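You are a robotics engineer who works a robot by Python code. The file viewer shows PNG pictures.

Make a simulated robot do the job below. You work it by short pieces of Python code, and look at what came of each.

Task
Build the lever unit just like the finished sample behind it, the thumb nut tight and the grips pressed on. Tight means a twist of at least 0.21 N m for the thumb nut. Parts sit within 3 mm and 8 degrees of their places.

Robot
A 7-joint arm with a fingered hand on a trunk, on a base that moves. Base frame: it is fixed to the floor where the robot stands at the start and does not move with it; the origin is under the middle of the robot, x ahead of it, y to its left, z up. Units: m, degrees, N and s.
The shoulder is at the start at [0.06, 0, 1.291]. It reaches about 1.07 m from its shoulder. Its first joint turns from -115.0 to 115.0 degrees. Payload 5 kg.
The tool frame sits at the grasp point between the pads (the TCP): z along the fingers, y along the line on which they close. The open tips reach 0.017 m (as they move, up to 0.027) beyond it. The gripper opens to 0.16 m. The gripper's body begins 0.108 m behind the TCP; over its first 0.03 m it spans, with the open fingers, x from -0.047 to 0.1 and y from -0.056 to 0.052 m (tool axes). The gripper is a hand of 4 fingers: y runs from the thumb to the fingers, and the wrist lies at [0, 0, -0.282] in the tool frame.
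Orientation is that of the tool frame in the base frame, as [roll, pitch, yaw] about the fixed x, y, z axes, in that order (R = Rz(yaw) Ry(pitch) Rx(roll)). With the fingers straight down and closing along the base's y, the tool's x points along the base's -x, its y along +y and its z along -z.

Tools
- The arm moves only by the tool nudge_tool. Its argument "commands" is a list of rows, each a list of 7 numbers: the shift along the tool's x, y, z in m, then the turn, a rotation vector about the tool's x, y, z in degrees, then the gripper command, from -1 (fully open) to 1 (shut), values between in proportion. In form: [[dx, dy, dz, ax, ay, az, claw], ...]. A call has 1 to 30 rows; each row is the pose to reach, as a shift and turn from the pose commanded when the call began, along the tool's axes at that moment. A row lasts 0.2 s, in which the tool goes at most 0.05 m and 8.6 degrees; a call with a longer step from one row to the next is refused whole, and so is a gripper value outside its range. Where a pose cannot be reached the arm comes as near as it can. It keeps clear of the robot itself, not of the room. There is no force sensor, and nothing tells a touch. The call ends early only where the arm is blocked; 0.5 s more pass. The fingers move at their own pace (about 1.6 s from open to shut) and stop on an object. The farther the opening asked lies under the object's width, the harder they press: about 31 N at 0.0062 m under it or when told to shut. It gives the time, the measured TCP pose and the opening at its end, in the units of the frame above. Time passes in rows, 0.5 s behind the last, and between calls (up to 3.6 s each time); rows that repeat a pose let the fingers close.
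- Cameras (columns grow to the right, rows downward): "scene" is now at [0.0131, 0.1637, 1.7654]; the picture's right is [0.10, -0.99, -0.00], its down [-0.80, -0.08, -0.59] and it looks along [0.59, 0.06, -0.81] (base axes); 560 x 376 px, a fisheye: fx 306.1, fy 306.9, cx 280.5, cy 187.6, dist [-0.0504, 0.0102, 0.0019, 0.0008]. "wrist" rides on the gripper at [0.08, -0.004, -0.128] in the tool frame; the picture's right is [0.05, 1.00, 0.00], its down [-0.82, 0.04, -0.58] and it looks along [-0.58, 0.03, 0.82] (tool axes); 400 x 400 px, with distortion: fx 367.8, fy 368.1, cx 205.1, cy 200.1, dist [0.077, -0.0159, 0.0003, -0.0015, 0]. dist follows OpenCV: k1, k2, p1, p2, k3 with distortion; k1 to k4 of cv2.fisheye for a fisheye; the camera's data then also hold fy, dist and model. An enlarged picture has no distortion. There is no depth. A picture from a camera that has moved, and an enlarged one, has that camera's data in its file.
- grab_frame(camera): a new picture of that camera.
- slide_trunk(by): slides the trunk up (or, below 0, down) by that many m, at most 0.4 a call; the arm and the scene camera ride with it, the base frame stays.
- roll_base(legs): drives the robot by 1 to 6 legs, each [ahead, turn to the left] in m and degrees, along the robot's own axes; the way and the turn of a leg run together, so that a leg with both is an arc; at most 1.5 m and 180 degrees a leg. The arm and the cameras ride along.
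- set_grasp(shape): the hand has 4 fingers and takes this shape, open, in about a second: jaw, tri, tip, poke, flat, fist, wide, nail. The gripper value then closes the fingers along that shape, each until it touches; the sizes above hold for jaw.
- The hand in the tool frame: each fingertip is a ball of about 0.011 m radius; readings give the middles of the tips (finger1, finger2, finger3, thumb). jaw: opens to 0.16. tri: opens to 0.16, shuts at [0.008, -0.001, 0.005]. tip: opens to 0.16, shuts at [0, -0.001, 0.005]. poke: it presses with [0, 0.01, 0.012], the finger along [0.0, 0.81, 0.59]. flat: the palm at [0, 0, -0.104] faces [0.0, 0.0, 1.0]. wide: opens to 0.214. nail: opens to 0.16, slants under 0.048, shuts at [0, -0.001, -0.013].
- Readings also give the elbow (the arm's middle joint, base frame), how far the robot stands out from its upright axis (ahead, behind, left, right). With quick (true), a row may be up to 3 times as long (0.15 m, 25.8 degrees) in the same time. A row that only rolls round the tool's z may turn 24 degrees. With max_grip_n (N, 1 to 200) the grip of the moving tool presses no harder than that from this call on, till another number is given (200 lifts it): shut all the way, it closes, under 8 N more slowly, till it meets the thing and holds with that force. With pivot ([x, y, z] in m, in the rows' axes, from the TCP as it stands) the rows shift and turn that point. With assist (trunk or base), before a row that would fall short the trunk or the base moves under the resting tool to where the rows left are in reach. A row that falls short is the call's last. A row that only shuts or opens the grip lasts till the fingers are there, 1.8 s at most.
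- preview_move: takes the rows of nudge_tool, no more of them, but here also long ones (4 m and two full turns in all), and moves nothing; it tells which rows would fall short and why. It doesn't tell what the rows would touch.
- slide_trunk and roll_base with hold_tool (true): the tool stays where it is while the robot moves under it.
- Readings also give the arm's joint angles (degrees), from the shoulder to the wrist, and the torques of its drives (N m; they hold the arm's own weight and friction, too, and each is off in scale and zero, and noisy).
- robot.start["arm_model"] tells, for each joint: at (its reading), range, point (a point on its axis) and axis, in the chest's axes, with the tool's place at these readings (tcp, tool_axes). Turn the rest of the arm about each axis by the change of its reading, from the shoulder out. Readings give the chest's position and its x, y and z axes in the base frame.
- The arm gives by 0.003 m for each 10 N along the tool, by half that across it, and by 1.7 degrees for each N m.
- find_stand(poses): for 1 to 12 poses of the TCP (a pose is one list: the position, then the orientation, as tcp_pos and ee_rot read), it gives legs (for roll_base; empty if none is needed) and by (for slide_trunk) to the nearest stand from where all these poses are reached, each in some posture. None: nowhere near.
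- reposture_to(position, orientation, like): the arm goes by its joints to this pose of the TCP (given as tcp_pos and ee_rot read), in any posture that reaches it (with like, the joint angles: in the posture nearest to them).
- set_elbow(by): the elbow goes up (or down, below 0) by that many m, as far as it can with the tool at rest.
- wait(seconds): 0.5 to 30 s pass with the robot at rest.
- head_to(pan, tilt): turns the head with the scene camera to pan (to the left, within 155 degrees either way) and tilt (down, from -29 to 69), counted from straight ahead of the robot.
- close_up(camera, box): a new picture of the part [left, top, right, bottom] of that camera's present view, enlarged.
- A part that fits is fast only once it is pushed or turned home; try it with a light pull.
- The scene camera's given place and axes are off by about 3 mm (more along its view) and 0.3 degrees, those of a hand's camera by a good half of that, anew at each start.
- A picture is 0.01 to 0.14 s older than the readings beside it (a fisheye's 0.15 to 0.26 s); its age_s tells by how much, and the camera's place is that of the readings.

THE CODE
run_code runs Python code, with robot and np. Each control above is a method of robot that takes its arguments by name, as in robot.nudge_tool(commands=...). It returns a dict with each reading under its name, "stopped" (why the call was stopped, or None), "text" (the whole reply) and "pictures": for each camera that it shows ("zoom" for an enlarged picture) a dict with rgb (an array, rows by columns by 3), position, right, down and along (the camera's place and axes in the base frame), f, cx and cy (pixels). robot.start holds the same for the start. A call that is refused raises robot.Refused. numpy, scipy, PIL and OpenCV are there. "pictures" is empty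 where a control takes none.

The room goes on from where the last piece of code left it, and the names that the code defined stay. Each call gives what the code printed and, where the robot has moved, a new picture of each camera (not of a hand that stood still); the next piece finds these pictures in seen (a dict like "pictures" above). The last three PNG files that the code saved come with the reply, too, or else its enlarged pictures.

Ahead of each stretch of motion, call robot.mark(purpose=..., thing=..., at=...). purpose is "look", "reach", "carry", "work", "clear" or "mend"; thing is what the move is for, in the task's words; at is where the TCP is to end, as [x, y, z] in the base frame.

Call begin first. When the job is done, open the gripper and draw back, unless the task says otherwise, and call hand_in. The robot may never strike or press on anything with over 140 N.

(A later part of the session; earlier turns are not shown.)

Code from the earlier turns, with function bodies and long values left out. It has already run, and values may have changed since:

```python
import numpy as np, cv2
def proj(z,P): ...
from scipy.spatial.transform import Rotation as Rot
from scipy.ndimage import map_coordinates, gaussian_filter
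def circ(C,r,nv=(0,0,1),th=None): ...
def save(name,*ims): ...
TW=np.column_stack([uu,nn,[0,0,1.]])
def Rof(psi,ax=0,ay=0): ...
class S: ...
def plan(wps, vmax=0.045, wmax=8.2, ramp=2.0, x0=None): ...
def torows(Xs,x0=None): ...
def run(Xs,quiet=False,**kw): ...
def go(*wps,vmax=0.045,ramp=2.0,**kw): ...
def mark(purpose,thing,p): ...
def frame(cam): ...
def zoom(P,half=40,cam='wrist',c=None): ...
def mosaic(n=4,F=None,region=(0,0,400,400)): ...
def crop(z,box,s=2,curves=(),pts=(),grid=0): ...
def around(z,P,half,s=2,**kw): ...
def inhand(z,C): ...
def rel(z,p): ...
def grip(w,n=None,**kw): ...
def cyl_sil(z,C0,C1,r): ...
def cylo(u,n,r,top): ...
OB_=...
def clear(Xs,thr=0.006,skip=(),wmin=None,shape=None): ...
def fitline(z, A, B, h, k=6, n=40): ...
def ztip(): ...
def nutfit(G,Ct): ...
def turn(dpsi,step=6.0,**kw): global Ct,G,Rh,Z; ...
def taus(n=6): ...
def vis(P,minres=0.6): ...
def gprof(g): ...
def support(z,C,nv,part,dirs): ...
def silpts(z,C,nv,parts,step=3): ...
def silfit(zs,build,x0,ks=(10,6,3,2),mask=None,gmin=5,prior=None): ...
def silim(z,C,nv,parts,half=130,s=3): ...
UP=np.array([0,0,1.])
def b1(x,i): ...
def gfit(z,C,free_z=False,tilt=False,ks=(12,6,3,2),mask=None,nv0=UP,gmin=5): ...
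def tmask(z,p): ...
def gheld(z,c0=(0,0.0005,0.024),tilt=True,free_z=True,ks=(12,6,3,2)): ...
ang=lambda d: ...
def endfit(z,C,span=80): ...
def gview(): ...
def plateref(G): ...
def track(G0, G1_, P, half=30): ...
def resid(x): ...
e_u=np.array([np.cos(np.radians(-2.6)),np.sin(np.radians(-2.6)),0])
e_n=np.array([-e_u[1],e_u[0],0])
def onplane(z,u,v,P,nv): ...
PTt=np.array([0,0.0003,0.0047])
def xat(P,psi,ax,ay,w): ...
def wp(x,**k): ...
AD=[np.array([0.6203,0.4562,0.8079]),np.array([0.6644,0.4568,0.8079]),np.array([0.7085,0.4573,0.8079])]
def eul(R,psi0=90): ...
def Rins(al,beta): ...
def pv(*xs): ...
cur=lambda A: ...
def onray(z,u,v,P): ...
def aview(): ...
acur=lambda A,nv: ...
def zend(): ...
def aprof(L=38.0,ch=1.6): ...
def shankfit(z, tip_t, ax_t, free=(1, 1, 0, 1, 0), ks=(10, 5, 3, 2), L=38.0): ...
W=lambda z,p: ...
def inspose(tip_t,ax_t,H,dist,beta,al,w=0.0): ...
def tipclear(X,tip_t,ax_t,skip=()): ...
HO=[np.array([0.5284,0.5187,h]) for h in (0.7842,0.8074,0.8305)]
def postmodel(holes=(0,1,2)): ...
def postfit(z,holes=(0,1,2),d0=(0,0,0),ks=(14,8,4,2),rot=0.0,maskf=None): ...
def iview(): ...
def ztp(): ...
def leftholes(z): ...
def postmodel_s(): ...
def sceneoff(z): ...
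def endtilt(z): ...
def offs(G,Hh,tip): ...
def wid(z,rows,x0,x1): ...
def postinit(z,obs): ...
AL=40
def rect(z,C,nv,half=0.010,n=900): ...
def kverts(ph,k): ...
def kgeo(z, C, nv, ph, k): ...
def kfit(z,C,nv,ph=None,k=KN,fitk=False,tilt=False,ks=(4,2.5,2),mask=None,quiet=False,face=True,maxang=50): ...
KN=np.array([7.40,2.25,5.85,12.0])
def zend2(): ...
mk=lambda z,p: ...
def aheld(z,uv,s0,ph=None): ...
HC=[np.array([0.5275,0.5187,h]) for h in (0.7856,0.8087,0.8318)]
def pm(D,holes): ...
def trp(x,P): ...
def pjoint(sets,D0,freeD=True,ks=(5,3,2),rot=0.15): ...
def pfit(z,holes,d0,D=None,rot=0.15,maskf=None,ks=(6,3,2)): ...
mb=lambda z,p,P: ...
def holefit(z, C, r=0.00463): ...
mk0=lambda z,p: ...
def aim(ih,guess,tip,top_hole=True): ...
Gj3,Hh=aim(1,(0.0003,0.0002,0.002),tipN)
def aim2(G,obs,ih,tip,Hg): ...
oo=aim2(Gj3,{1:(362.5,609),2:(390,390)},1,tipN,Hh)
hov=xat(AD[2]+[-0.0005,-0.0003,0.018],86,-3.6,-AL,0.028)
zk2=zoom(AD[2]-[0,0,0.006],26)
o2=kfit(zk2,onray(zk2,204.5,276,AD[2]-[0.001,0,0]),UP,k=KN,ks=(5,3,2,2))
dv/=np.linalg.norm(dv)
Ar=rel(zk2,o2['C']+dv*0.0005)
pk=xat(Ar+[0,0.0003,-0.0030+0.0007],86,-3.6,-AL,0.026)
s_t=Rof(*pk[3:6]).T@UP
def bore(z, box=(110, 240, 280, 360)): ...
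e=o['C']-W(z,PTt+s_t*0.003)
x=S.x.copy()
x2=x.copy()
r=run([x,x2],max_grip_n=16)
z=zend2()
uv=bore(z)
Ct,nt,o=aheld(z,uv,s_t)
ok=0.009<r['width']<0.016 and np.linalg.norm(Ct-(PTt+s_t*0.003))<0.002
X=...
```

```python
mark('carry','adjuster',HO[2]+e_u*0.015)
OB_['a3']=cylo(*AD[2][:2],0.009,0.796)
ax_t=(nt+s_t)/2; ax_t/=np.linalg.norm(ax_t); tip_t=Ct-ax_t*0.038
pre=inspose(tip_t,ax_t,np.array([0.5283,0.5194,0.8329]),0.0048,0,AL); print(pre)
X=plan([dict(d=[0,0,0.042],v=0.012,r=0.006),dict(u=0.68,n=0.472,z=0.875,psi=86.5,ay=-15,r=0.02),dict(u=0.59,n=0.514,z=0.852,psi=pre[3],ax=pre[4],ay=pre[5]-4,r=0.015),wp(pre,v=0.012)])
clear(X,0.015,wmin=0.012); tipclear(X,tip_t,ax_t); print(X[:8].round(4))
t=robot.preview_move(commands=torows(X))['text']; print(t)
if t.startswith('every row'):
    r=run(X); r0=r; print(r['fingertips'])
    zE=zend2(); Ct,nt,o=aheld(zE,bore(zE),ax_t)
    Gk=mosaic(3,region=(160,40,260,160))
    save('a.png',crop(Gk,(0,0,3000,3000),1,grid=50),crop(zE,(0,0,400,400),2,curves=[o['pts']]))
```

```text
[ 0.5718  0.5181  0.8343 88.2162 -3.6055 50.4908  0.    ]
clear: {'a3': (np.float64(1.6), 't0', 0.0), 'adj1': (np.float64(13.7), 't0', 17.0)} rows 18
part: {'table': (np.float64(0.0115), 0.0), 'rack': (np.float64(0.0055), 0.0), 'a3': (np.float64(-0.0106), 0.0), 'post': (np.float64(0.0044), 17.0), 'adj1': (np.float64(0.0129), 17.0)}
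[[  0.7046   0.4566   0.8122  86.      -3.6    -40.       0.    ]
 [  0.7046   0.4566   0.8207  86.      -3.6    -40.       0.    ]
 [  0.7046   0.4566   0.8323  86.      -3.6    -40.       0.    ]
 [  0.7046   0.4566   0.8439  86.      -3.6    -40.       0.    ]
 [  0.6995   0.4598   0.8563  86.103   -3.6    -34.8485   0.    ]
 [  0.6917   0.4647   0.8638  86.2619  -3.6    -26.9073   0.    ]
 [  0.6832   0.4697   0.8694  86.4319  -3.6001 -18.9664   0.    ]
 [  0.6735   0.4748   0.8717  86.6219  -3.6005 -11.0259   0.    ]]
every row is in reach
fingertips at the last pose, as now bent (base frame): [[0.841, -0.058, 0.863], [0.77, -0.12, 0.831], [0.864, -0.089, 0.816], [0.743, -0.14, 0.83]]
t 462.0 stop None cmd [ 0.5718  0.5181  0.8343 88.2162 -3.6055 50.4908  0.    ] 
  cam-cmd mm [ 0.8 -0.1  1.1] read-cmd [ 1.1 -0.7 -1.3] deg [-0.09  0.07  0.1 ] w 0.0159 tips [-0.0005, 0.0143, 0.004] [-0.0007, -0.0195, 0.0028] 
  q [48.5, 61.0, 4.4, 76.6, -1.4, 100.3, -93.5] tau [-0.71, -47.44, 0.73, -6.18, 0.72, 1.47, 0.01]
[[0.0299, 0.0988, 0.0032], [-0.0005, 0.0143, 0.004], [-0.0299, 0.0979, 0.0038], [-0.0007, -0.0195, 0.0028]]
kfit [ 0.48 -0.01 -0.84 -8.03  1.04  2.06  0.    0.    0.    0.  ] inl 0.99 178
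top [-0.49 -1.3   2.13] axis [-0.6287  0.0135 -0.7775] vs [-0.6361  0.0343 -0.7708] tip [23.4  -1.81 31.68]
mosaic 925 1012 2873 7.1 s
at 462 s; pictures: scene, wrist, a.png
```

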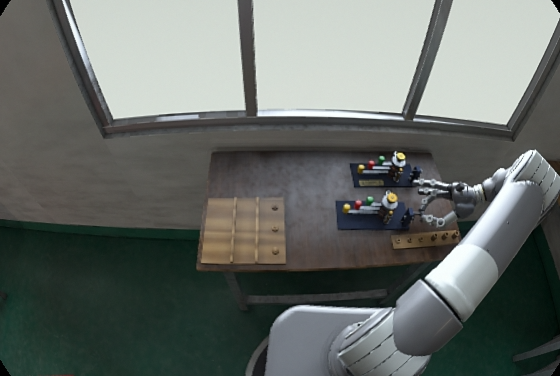

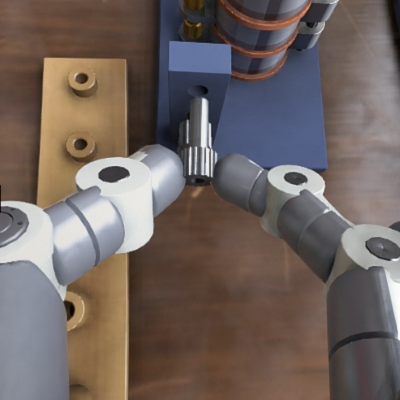

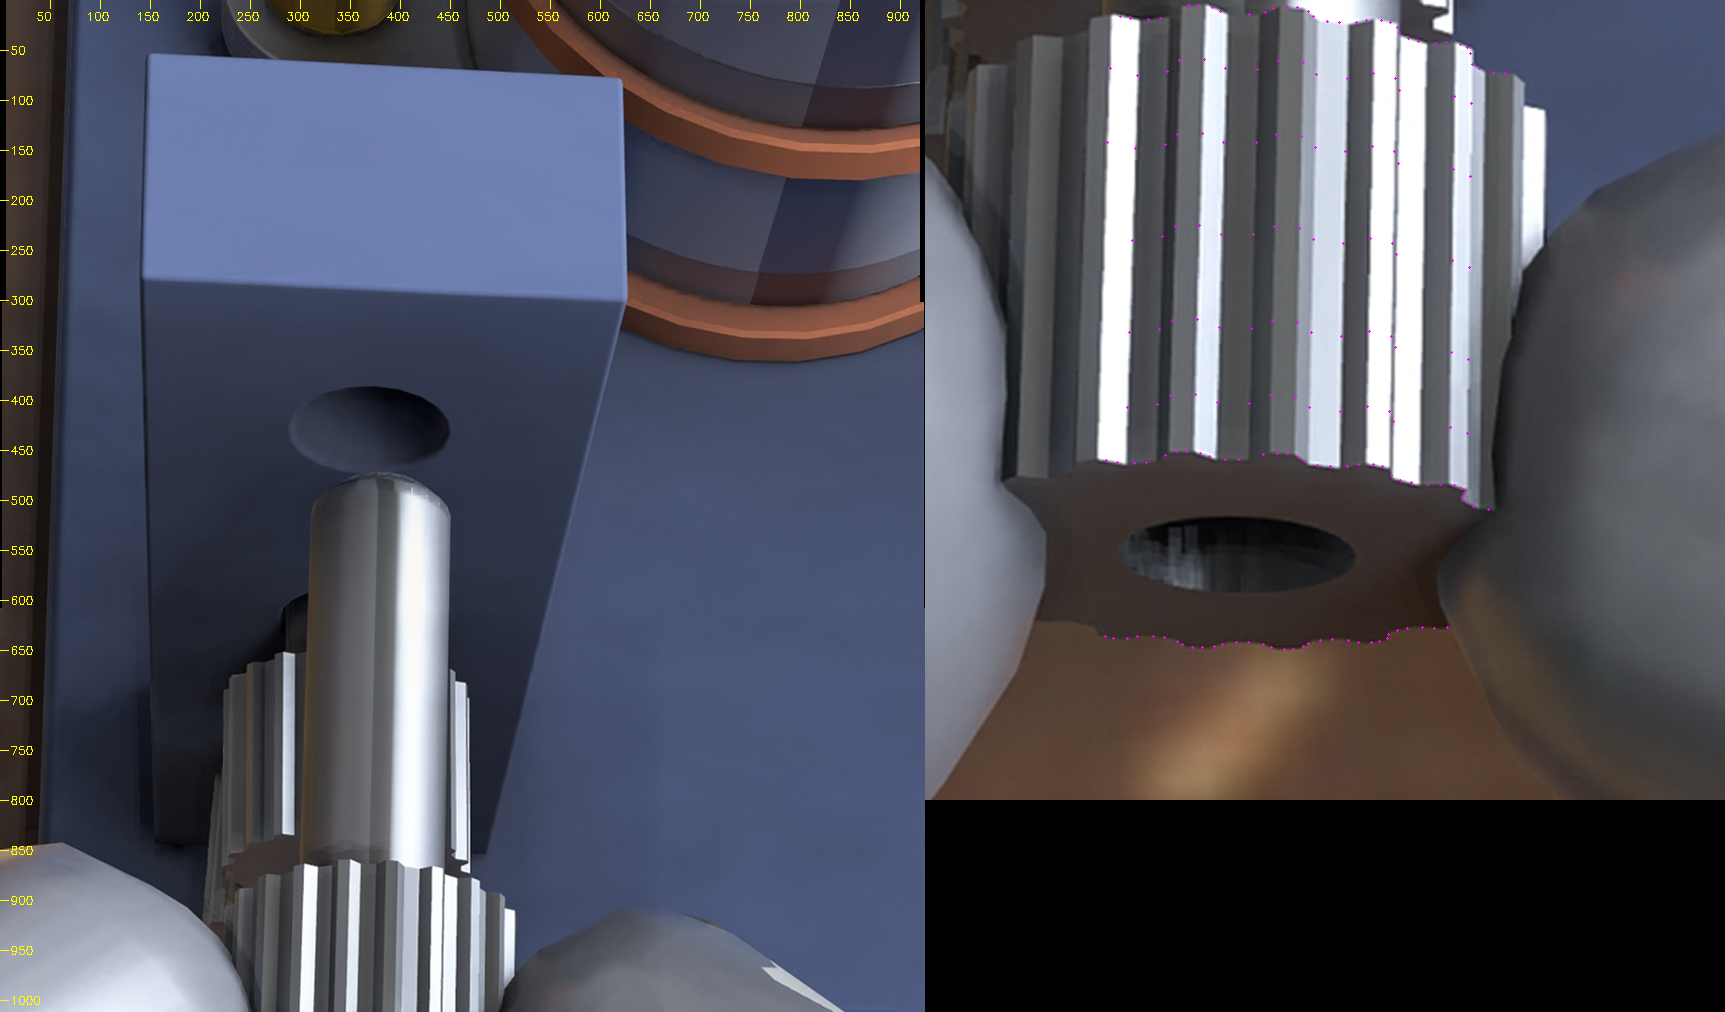

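```python
tipN=Ct-nt*0.038
Hg=np.array([0.5283,0.5194,0.8329])
h2=holefit(Gk,holefit(Gk,onray(Gk,369,429,Hg))); print('radius',offs(Gk,h2,tipN))
zH=zoom(h2,20); hz=holefit(zH,holefit(zH,W(zH,inhand(Gk,h2)))); print('radius zoom',offs(zH,hz,tipN))
def topw(G,A0,A1,B0,B1,h):
    a=fitline(G,A0,A1,h,k=5); b=fitline(G,B0,B1,h,k=5); return ((b[0]+b[1])/2-(a[0]+a[1])/2)@e_n, a[3],b[3]
zt_j=oo[2][2]+0.0138
wj=topw(Gj3,(149,20),(147,200),(664,20),(671,220),zt_j); print(wj)
wk=topw(Gk,(147,65),(143,270),(623,88),(627,290),h2[2]+0.0138); print(wk)
dist=Gk['position'][2]-(h2[2]+0.0138); print('top-face says hole is higher by mm',dist*(1-wj[0]/wk[0])*1e3)
print('axis',Gk['Rt']@nt,e_u)
print(shankfit(Gk,tipN,nt))
```

```text
radius [-4.35 -0.71 -0.18]
radius zoom [-4.1  -0.71  0.18]
(np.float64(0.025801829462799315), np.float64(0.11890473567121329), np.float64(0.039499468908791746))
(np.float64(0.02580136531732996), np.float64(0.09367086484663875), np.float64(0.039697617455427894))
top-face says hole is higher by mm -0.0023934312003205697
axis [ 0.9978 -0.0657  0.0086] [ 0.999  -0.0454  0.    ]
(array([ 0.0236, -0.0019,  0.0319]), array([-0.6287,  0.0157, -0.7775]), array([-0.04, -0.25, -0.  ,  0.22, -0.  ]), 0.95, 273)
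at 462 s; pictures: 2378_zoom.png
```

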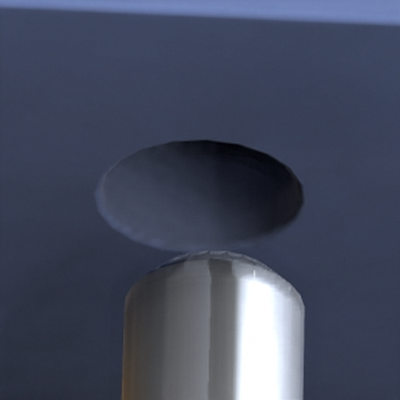

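```python
R0=Rof(*S.x[3:6]); tipc=S.x[:3]+R0@tipN
dR=Rot.from_rotvec(np.radians([0,0,1.1])).as_matrix(); R1=dR@R0
tip1=tipc-e_u*0.003-e_n*0.0005+[0,0,-0.0002]
x=np.r_[tip1-R1@tipN,eul(R1),0]; print(x)
go(wp(x,v=0.002))
Gk2=mosaic(3,region=(160,40,260,160))
zE=zend2(); Ct2,nt2,o=aheld(zE,bore(zE),nt)
def darkhole(G,Hg,tip):
    best=None; P0=proj(G,Hg); gm=np.linalg.norm(np.stack([np.gradient(gaussian_filter(G['rgb'].astype(float).mean(2),1.2))[i] for i in (0,1)]),axis=0); gm=np.minimum(gm,2.5)
    c=proj(G,circ(Hg,0.00463,e_u))-P0; c=c[c[:,1]<12]
    for du in np.arange(-45,45):
        for dv in np.arange(-45,45):
            q=np.round(c+P0+[du,dv]).astype(int); sc=gm[q[:,1],q[:,0]].mean()
            if best is None or sc>best[0]: best=(sc,P0+[du,dv])
    return best[1]
Hg=W(Gk2,tipN)-e_u*0.0013; uv=darkhole(Gk2,Hg,tipN); print(uv)
h2b=holefit(Gk2,holefit(Gk2,onray(Gk2,*uv,Hg))); print('radius',offs(Gk2,h2b,tipN))
save('a.png',crop(Gk2,(0,0,3000,3000),1,grid=50,curves=[circ(h2b,0.00463,e_u)]))
```

```text
[ 0.5688  0.5185  0.8341 89.3162 -3.6055 50.4908  0.    ]
t 463.1 stop None cmd [ 0.5688  0.5185  0.8341 89.3162 -3.6055 50.4908  0.    ] 
  cam-cmd mm [-0.8 -0.2 -0.5] read-cmd [ 0.  -1.3 -2.8] deg [-0.01 -0.   -0.11] w 0.0159 tips [-0.0005, 0.0143, 0.004] [-0.0007, -0.0195, 0.0028] 
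  q [48.2, 61.1, 4.5, 76.5, -1.9, 100.4, -93.8] tau [0.3, -47.76, 0.5, -6.48, 0.8, 1.46, -0.01]
mosaic 925 1012 2873 5.8 s
kfit [ 0.48 -0.02 -0.78 -7.64  0.03  0.02  0.    0.    0.    0.  ] inl 0.98 178
top [-0.5  -1.3   2.15] axis [-0.6285  0.0133 -0.7777] vs [-0.6287  0.0135 -0.7775] tip [23.38 -1.81 31.7 ]
[375.2829 474.8611]
radius [-1.26 -0.43  0.32]
at 463 s; pictures: scene, wrist, a.png
```

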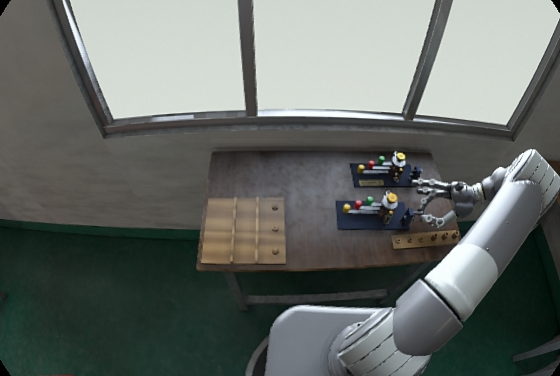

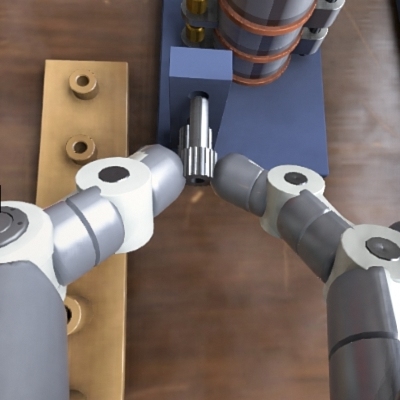

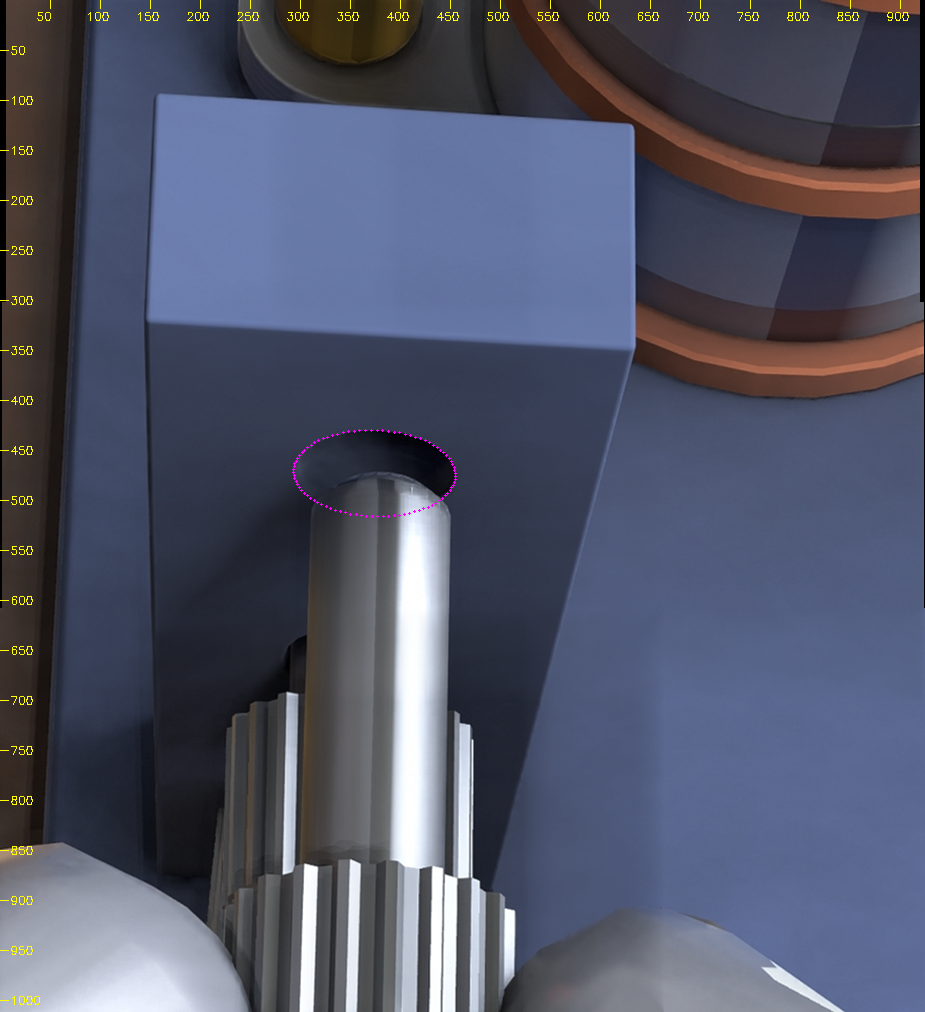

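```python
wk2=topw(Gk2,(156,105),(148,310),(633,135),(635,335),h2b[2]+0.0138); dz=(Gk2['position'][2]-(h2b[2]+0.0138))*(1-wj[0]/wk2[0]); print(wk2,dz*1e3)
go(dict(d=-e_n*0.0003+[0,0,np.clip(0.0002+dz,-0.0003,0.0006)],v=0.002,r=0),dict(d=-e_u*0.004,v=0.0015))
zT=zoom(W(frame('wrist'),tipN),20); zE=zend2(); aheld(zE,bore(zE),nt)
save('a.png',crop(zT,(0,0,400,400),2.3,grid=20),crop(zE,(0,0,400,400),2.3,grid=20))
```

```text
(np.float64(0.02579689553995025), np.float64(0.07870083755182958), np.float64(0.03345195563375747)) -0.02535784236333542
t 464.4 stop None cmd [ 0.5648  0.5184  0.8343 89.3162 -3.6055 50.4908  0.    ] 
  cam-cmd mm [ 1.3  0.2 -0.4] read-cmd [-0.1  0.1 -1.4] deg [-0.04  0.04 -0.12] w 0.0159 tips [-0.0005, 0.0143, 0.004] [-0.0007, -0.0195, 0.0028] 
  q [48.0, 60.7, 4.6, 77.3, -1.5, 99.8, -93.5] tau [0.21, -47.52, 0.67, -6.6, 0.73, 1.47, 0.04]
kfit [ 0.48 -0.02 -0.8  -7.62  0.03 -0.1   0.    0.    0.    0.  ] inl 0.99 177
top [-0.5  -1.3   2.14] axis [-0.6285  0.0145 -0.7777] vs [-0.6287  0.0135 -0.7775] tip [23.39 -1.86 31.69]
at 464 s; pictures: scene, wrist, a.png
```

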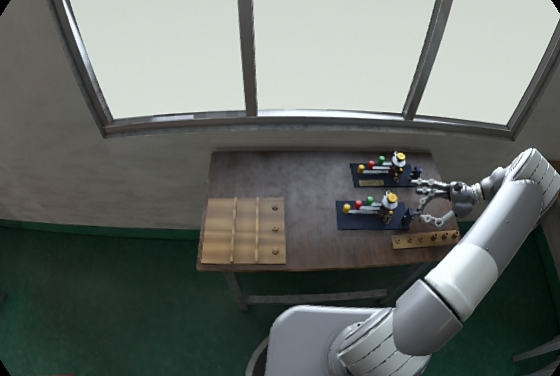

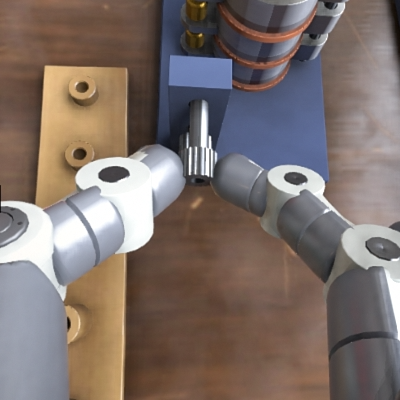

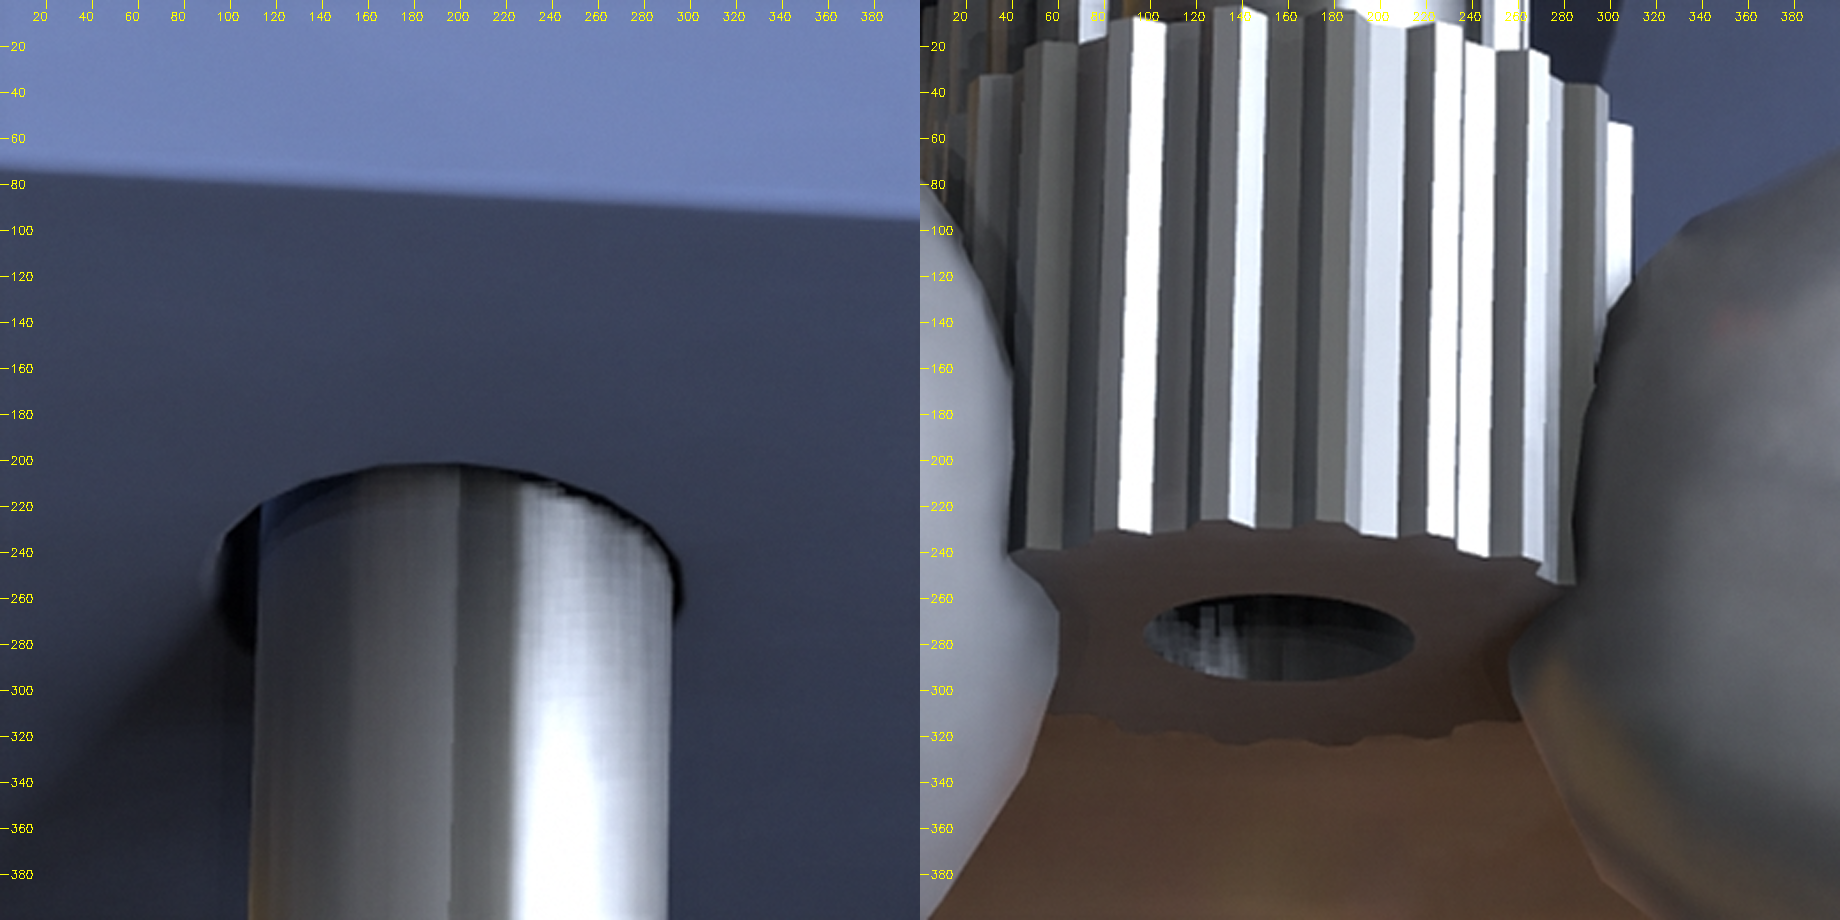

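```python
r=go(dict(d=-e_n*0.0002-e_u*0.018,v=0.004))
z=iview()
lag=np.array(r['tcp_pos'])-TW@S.x[:3]
mark('clear','adjuster',S.x[:3]+e_u*0.017)
grip(0.024,quiet=True); S.sq=0
go(dict(d=e_u*0.017,v=0.008))
z2=iview()
save('a.png',crop(z,(0,0,400,400),2.3,grid=20),crop(z2,(0,0,400,400),2.3,grid=20))
```

```text
t 466.2 stop None cmd [ 0.5468  0.519   0.8343 89.3162 -3.6055 50.4908  0.    ] 
  cam-cmd mm [0.1 0.1 0.6] read-cmd [ 1.6 -0.7 -1.7] deg [-0.01  0.04 -0.16] w 0.0159 tips [-0.0005, 0.0143, 0.004] [-0.0007, -0.0195, 0.0028] 
  q [47.3, 59.1, 4.9, 80.9, 0.5, 96.9, -92.6] tau [-0.53, -46.6, 0.94, -6.44, 0.68, 1.53, 0.08]
t 468.8 stop None cmd [ 0.5638  0.5182  0.8343 89.3162 -3.6055 50.4908  0.024 ] 
  cam-cmd mm [ 0.2 -0.9  0.3] read-cmd [ 0.7 -0.4 -1.7] deg [-0.09 -0.01 -0.09] w 0.0249 tips [0.0004, 0.0222, 0.0059] [-0.0001, -0.0253, 0.0041] 
  q [48.1, 60.6, 4.8, 77.6, -1.5, 99.6, -93.4] tau [-0.31, -46.89, 0.88, -6.48, 0.67, 1.44, -0.03]
at 469 s; pictures: scene, wrist, a.png
```

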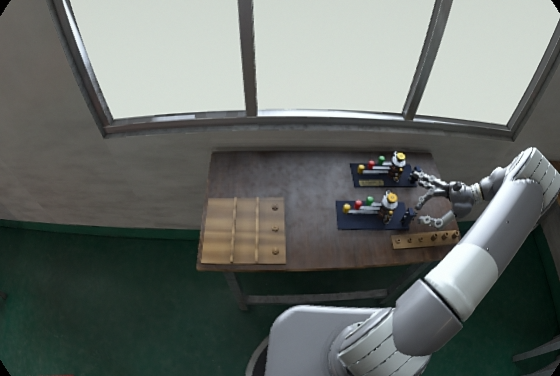

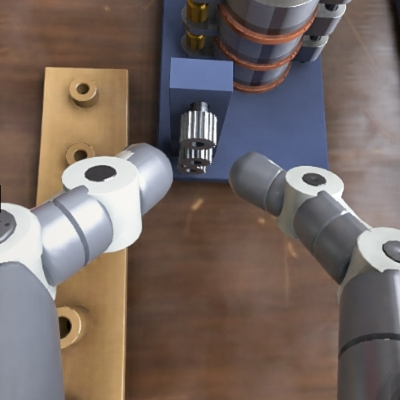

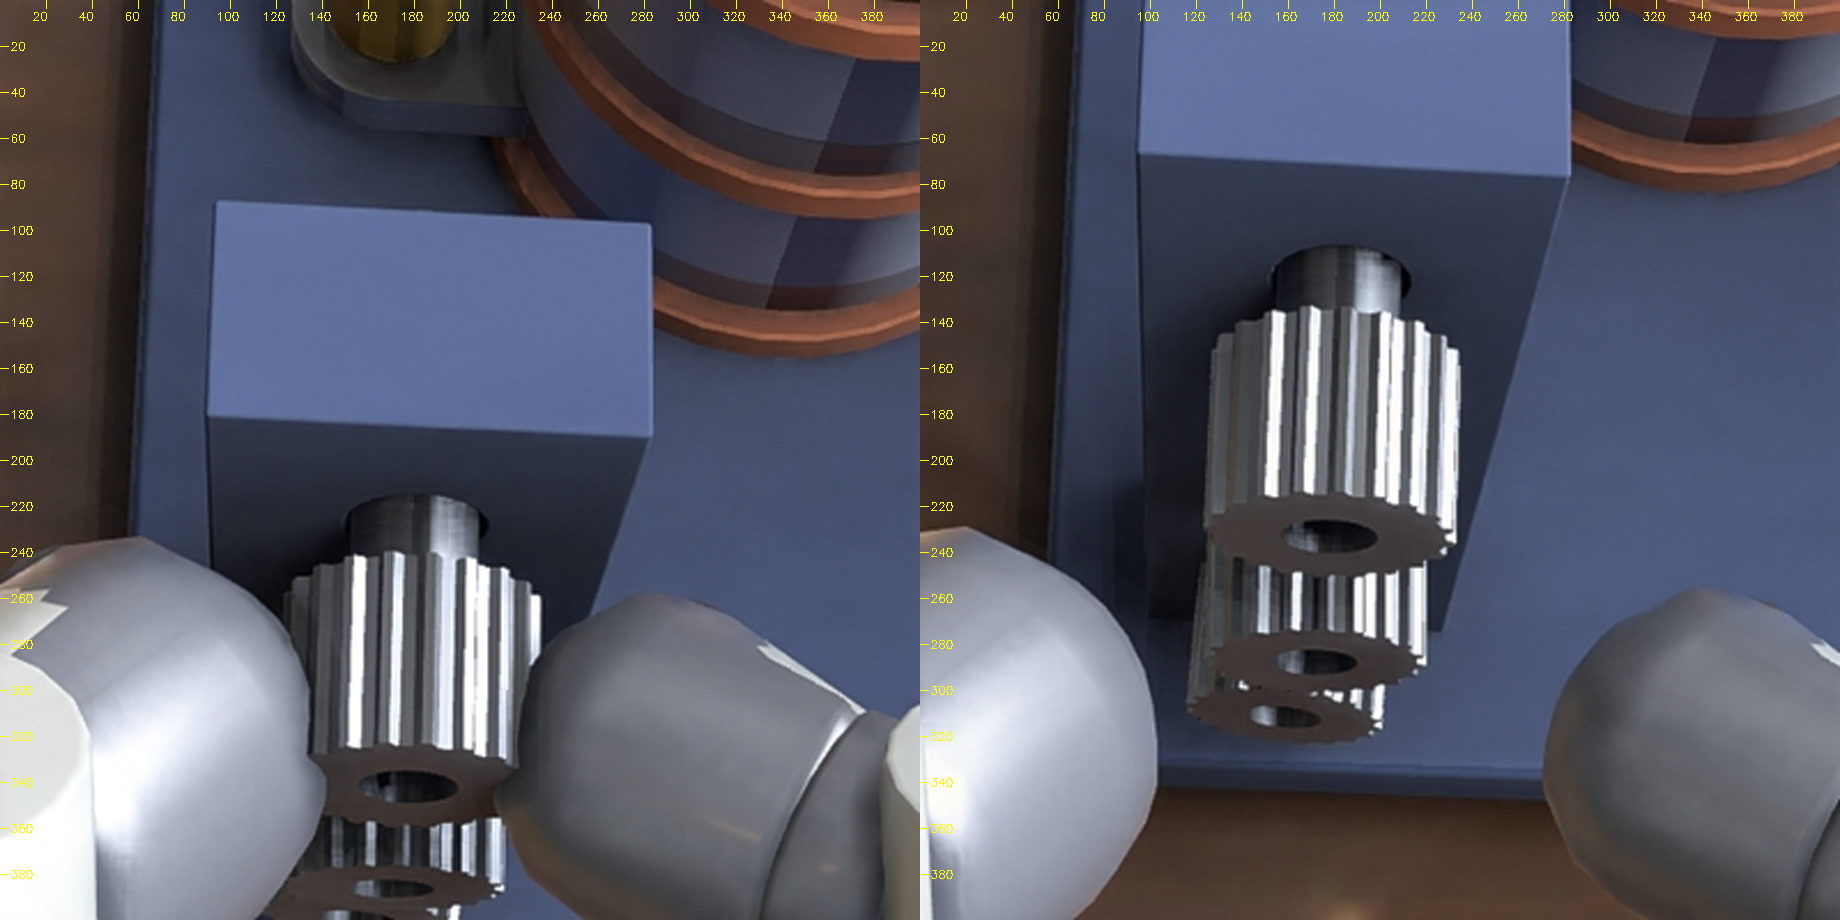

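```python
xb=S.x.copy(); xb[6]=0.002
mark('work','adjuster',S.x[:3]-e_u*0.011)
go(dict(w=0.002,d=-e_u*0.002,v=0.0007,r=0),dict(d=-e_u*0.0128,v=0.003))
print(S.r['fingertips'])
z=iview()
save('a.png',crop(z,(0,0,400,400),2.3,grid=20))
```

```text
t 472.7 stop None cmd [ 0.549   0.5189  0.8343 89.3162 -3.6055 50.4908  0.002 ] 
  cam-cmd mm [ 7.5 -0.8 -0.5] read-cmd [ 8.2 -1.5 -1.5] deg [ 0.09 -0.51 -0.18] w 0.0 tips [-0.0002, 0.0049, 0.0057] [0.0002, -0.0119, 0.0034] 
  q [47.7, 59.4, 4.8, 79.8, -0.3, 97.5, -92.8] tau [-8.7, -41.27, 4.6, -1.94, 1.26, 4.0, -0.1]
[[0.0306, 0.1023, 0.0026], [-0.0002, 0.0049, 0.0057], [-0.0296, 0.1049, -0.0001], [0.0002, -0.0119, 0.0034]]
at 473 s; pictures: scene, wrist, a.png
```

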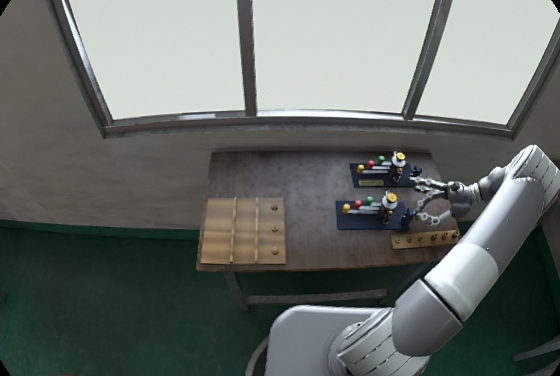

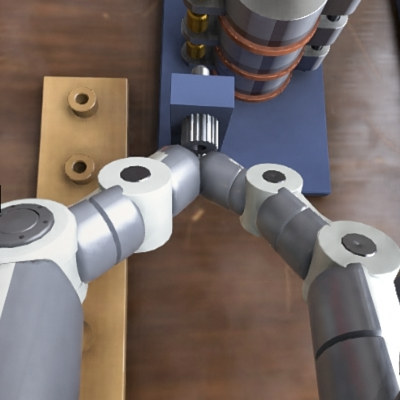

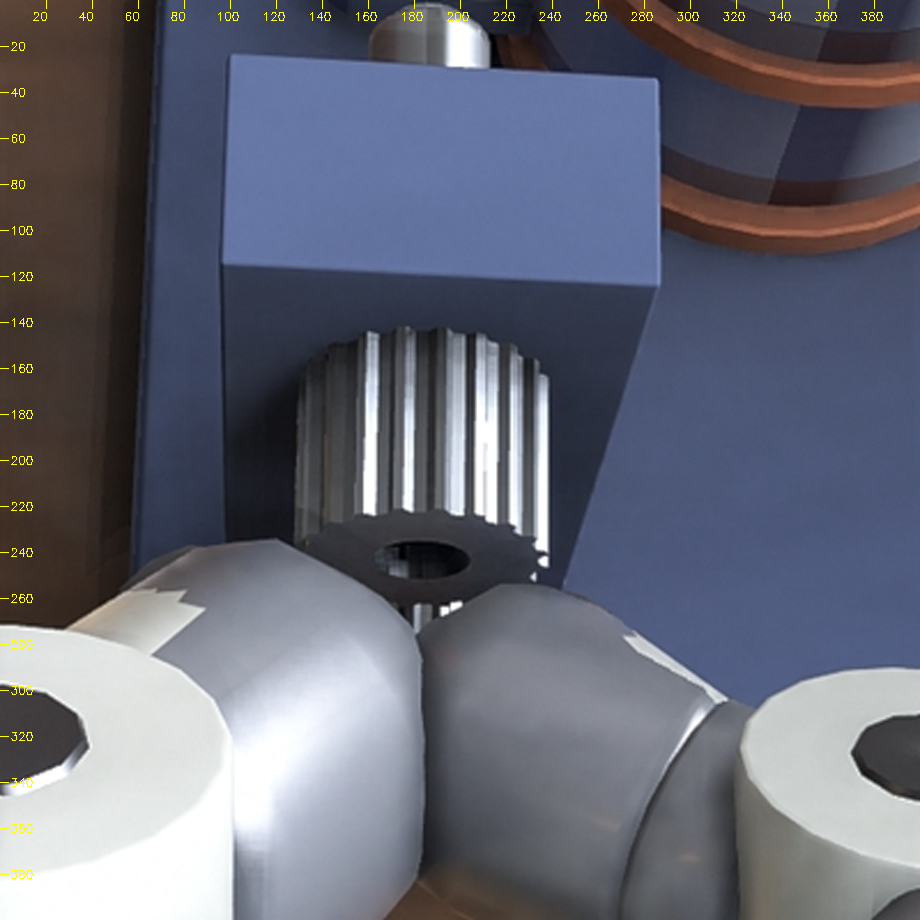

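```python
S.sq=1
p0=S.x[:3].copy()
X=plan([dict(p=p0+e_u*0.0175,v=0.008,r=0.004),dict(p=p0+e_u*0.0175-[0,0,0.0228],v=0.01,r=0.002),dict(p=p0+e_u*0.0008-[0,0,0.0228],v=0.003)])
OB_['adj1']=('b',(HO[0]+e_u*0.009)[:2],(0.009,0.008),0.816,-2.6)
clear(X,0.012); print(X[:,:3].round(4))
mark('work','adjuster',X[-1][:3]+e_u*0.006)
run(X)
z=iview()
c=frame('scene'); zs5=zoom(np.array([0.525,0.518,0.805]),20,'scene',c)
save('a.png',crop(z,(0,0,400,400),2.3,grid=20),crop(zs5,(150,150,420,400),3.6))
```

```text
clear: {'post': (np.float64(3.8), 't0', 11.0), 'adj1': (np.float64(-9.3), 't0', 11.0), 'adj0': (np.float64(4.1), 't0', 11.0)} rows 12
[[0.5509 0.5188 0.8343]
 [0.5565 0.5186 0.8343]
 [0.5643 0.5182 0.834 ]
 [0.5665 0.5181 0.8256]
 [0.5665 0.5181 0.8159]
 [0.5643 0.5182 0.8115]
 [0.5614 0.5184 0.8115]
 [0.5584 0.5185 0.8115]
 [0.5555 0.5186 0.8115]
 [0.5526 0.5188 0.8115]
 [0.5505 0.5189 0.8115]
 [0.5498 0.5189 0.8115]]
t 475.4 stop None cmd [ 0.5498  0.5189  0.8115 89.3162 -3.6055 50.4908  0.002 ] 
  cam-cmd mm [ 7.4 -0.9  1.1] read-cmd [ 7.9 -0.8 -1.4] deg [ 0.02 -0.44 -0.02] w 0.0 tips [-0.0002, 0.0049, 0.0057] [-0.0006, -0.0115, 0.0041] 
  q [47.8, 62.0, 5.0, 78.6, 0.0, 95.9, -92.8] tau [-9.2, -43.26, 4.06, -1.58, 1.51, 4.24, 0.01]
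at 475 s; pictures: scene, wrist, a.png
```

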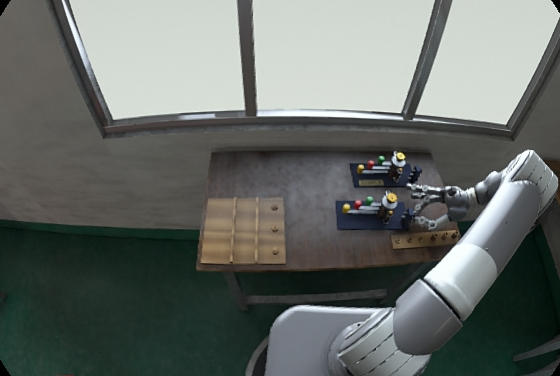

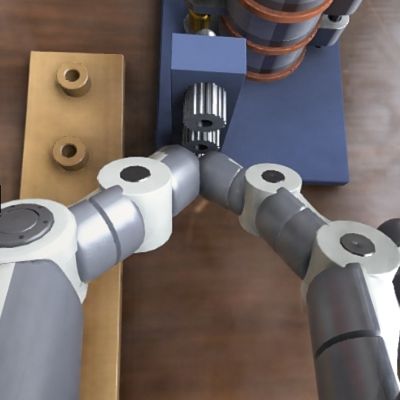

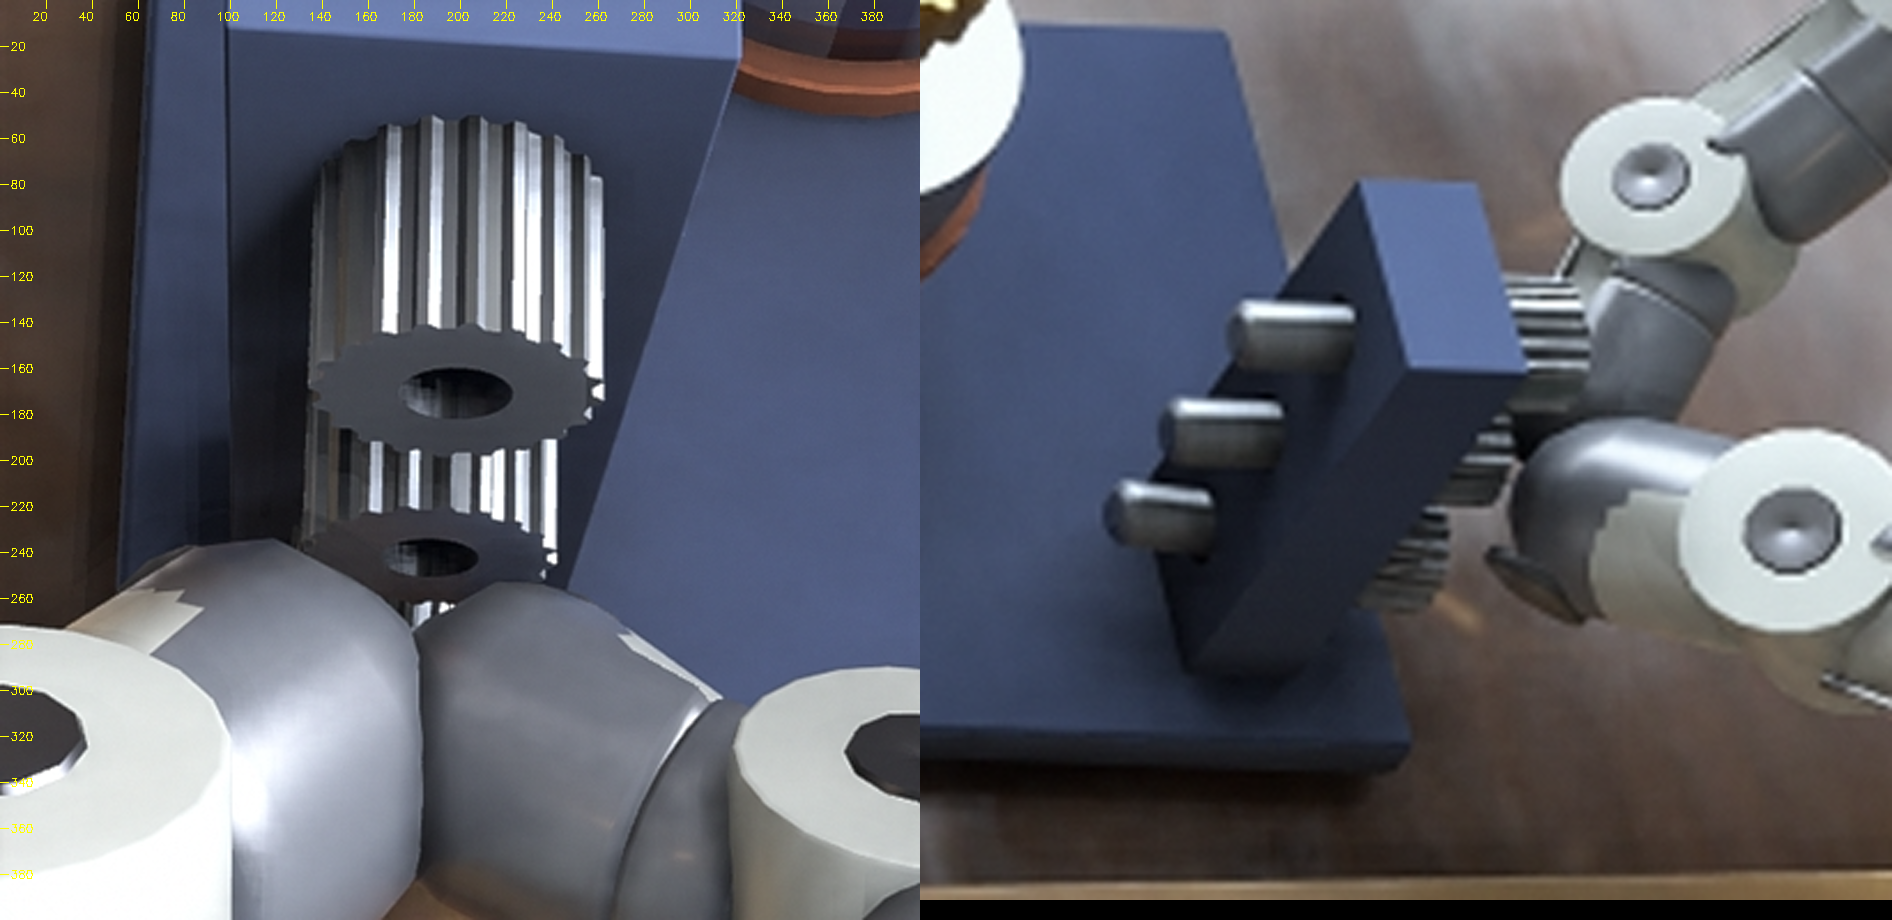

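```python
mark('clear','adjuster',S.x[:3]+e_u*0.02)
go(dict(d=e_u*0.02,v=0.005))
z=iview()
c=frame('scene'); zs6=zoom(np.array([0.525,0.518,0.805]),20,'scene',c); zz,P=sceneoff(zs6)
cv=[]
for h in (0.7839,0.8071,0.8303):
    Hc=HO[0]*[1,1,0]+[0,0,h]; cv+=[circ(Hc-e_u*0.026,0.0024,e_u)[::5],circ(Hc+e_u*0.012,0.008,e_u)[::3]]+[np.linspace(a,b,8) for a,b in cyl_sil(zz,Hc-e_u*0.0247,Hc-e_u*0.0137,0.004)]
u,v=proj(zz,HO[1]-e_u*0.007)
save('a.png',crop(z,(0,0,400,400),2.2,grid=20),crop(zz,(u-75,v-65,u+75,v+60),7,curves=cv,grid=10))
```

```text
t 476.9 stop None cmd [ 0.5698  0.518   0.8115 89.3162 -3.6055 50.4908  0.002 ] 
  cam-cmd mm [-0.7  0.   0.6] read-cmd [-0.5 -1.4 -1.4] deg [-0.02  0.11  0.28] w 0.0 tips [-0.0002, 0.0049, 0.0057] [0.0001, -0.0113, 0.0036] 
  q [48.5, 63.7, 5.1, 75.2, -2.0, 99.0, -93.8] tau [0.26, -46.95, 0.82, -6.96, 0.58, 1.53, -0.01]
scene off [1.43 0.27] 0.87
at 477 s; pictures: scene, wrist, a.png
```

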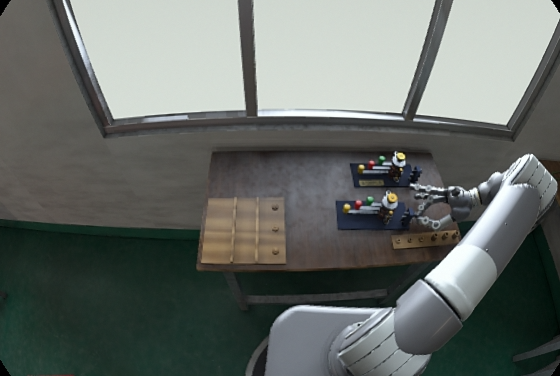

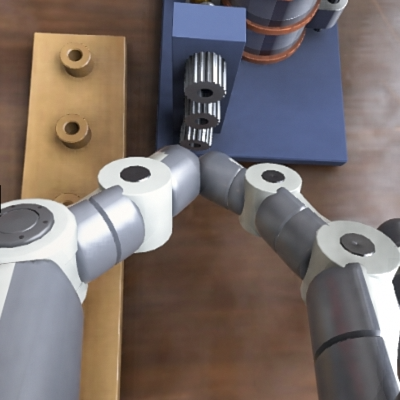

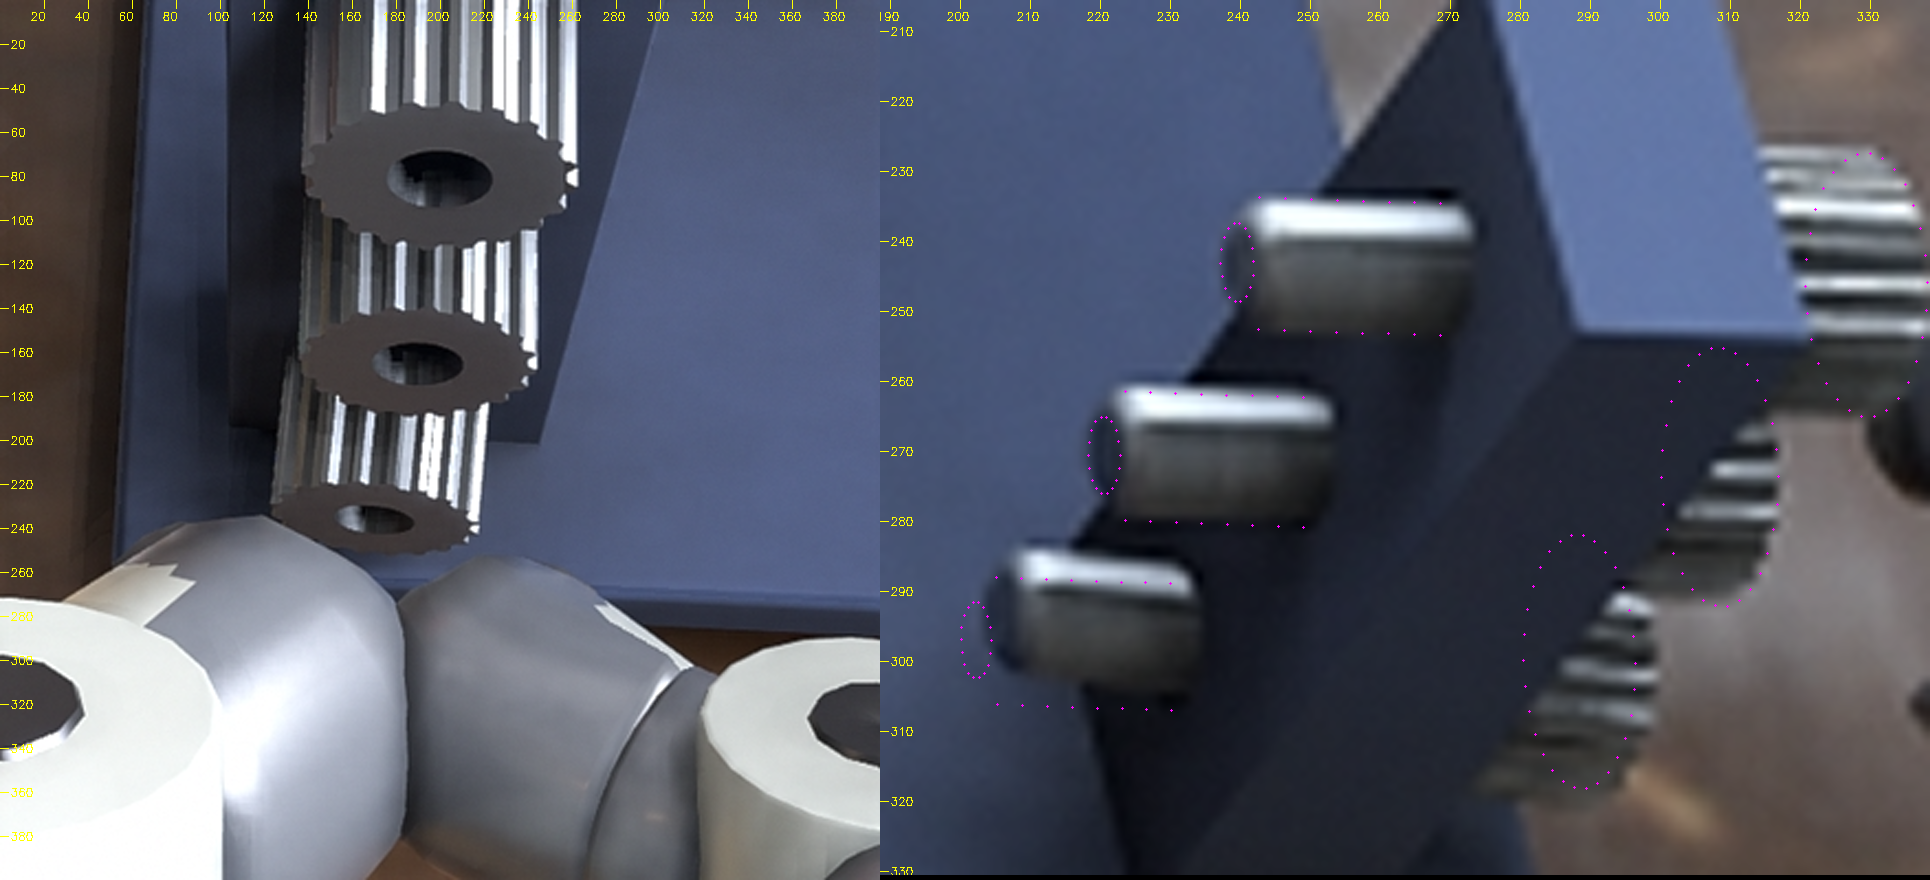

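```python
def fithead(z,uv,Cg,mask=None,nv=e_u):
    best=[]
    for ph in np.arange(-9,9,3.):
        o=kfit(z,onray(z,*uv,Cg),nv,ph=ph,k=KN,ks=(6,4,3,2,2),mask=mask,tilt=True,quiet=True); best.append((len(o['pts']),o))
    best.sort(key=lambda b:-b[0]); return best[0][1]
zl=zoom(HC[0]+e_u*0.012,20); zm=zoom(HC[1]+e_u*0.012,20)
save('a.png',crop(zl,(0,0,400,400),2.2,grid=20),crop(zm,(0,0,400,400),2.2,grid=20))
u,v=proj(zs5,HO[0]-e_u*0.01)
save('b.png',around(zs5,HO[0]-e_u*0.007,60,6),around(zs6,HO[0]-e_u*0.007,60,6))
```

```text
at 477 s; pictures: a.png, b.png
```

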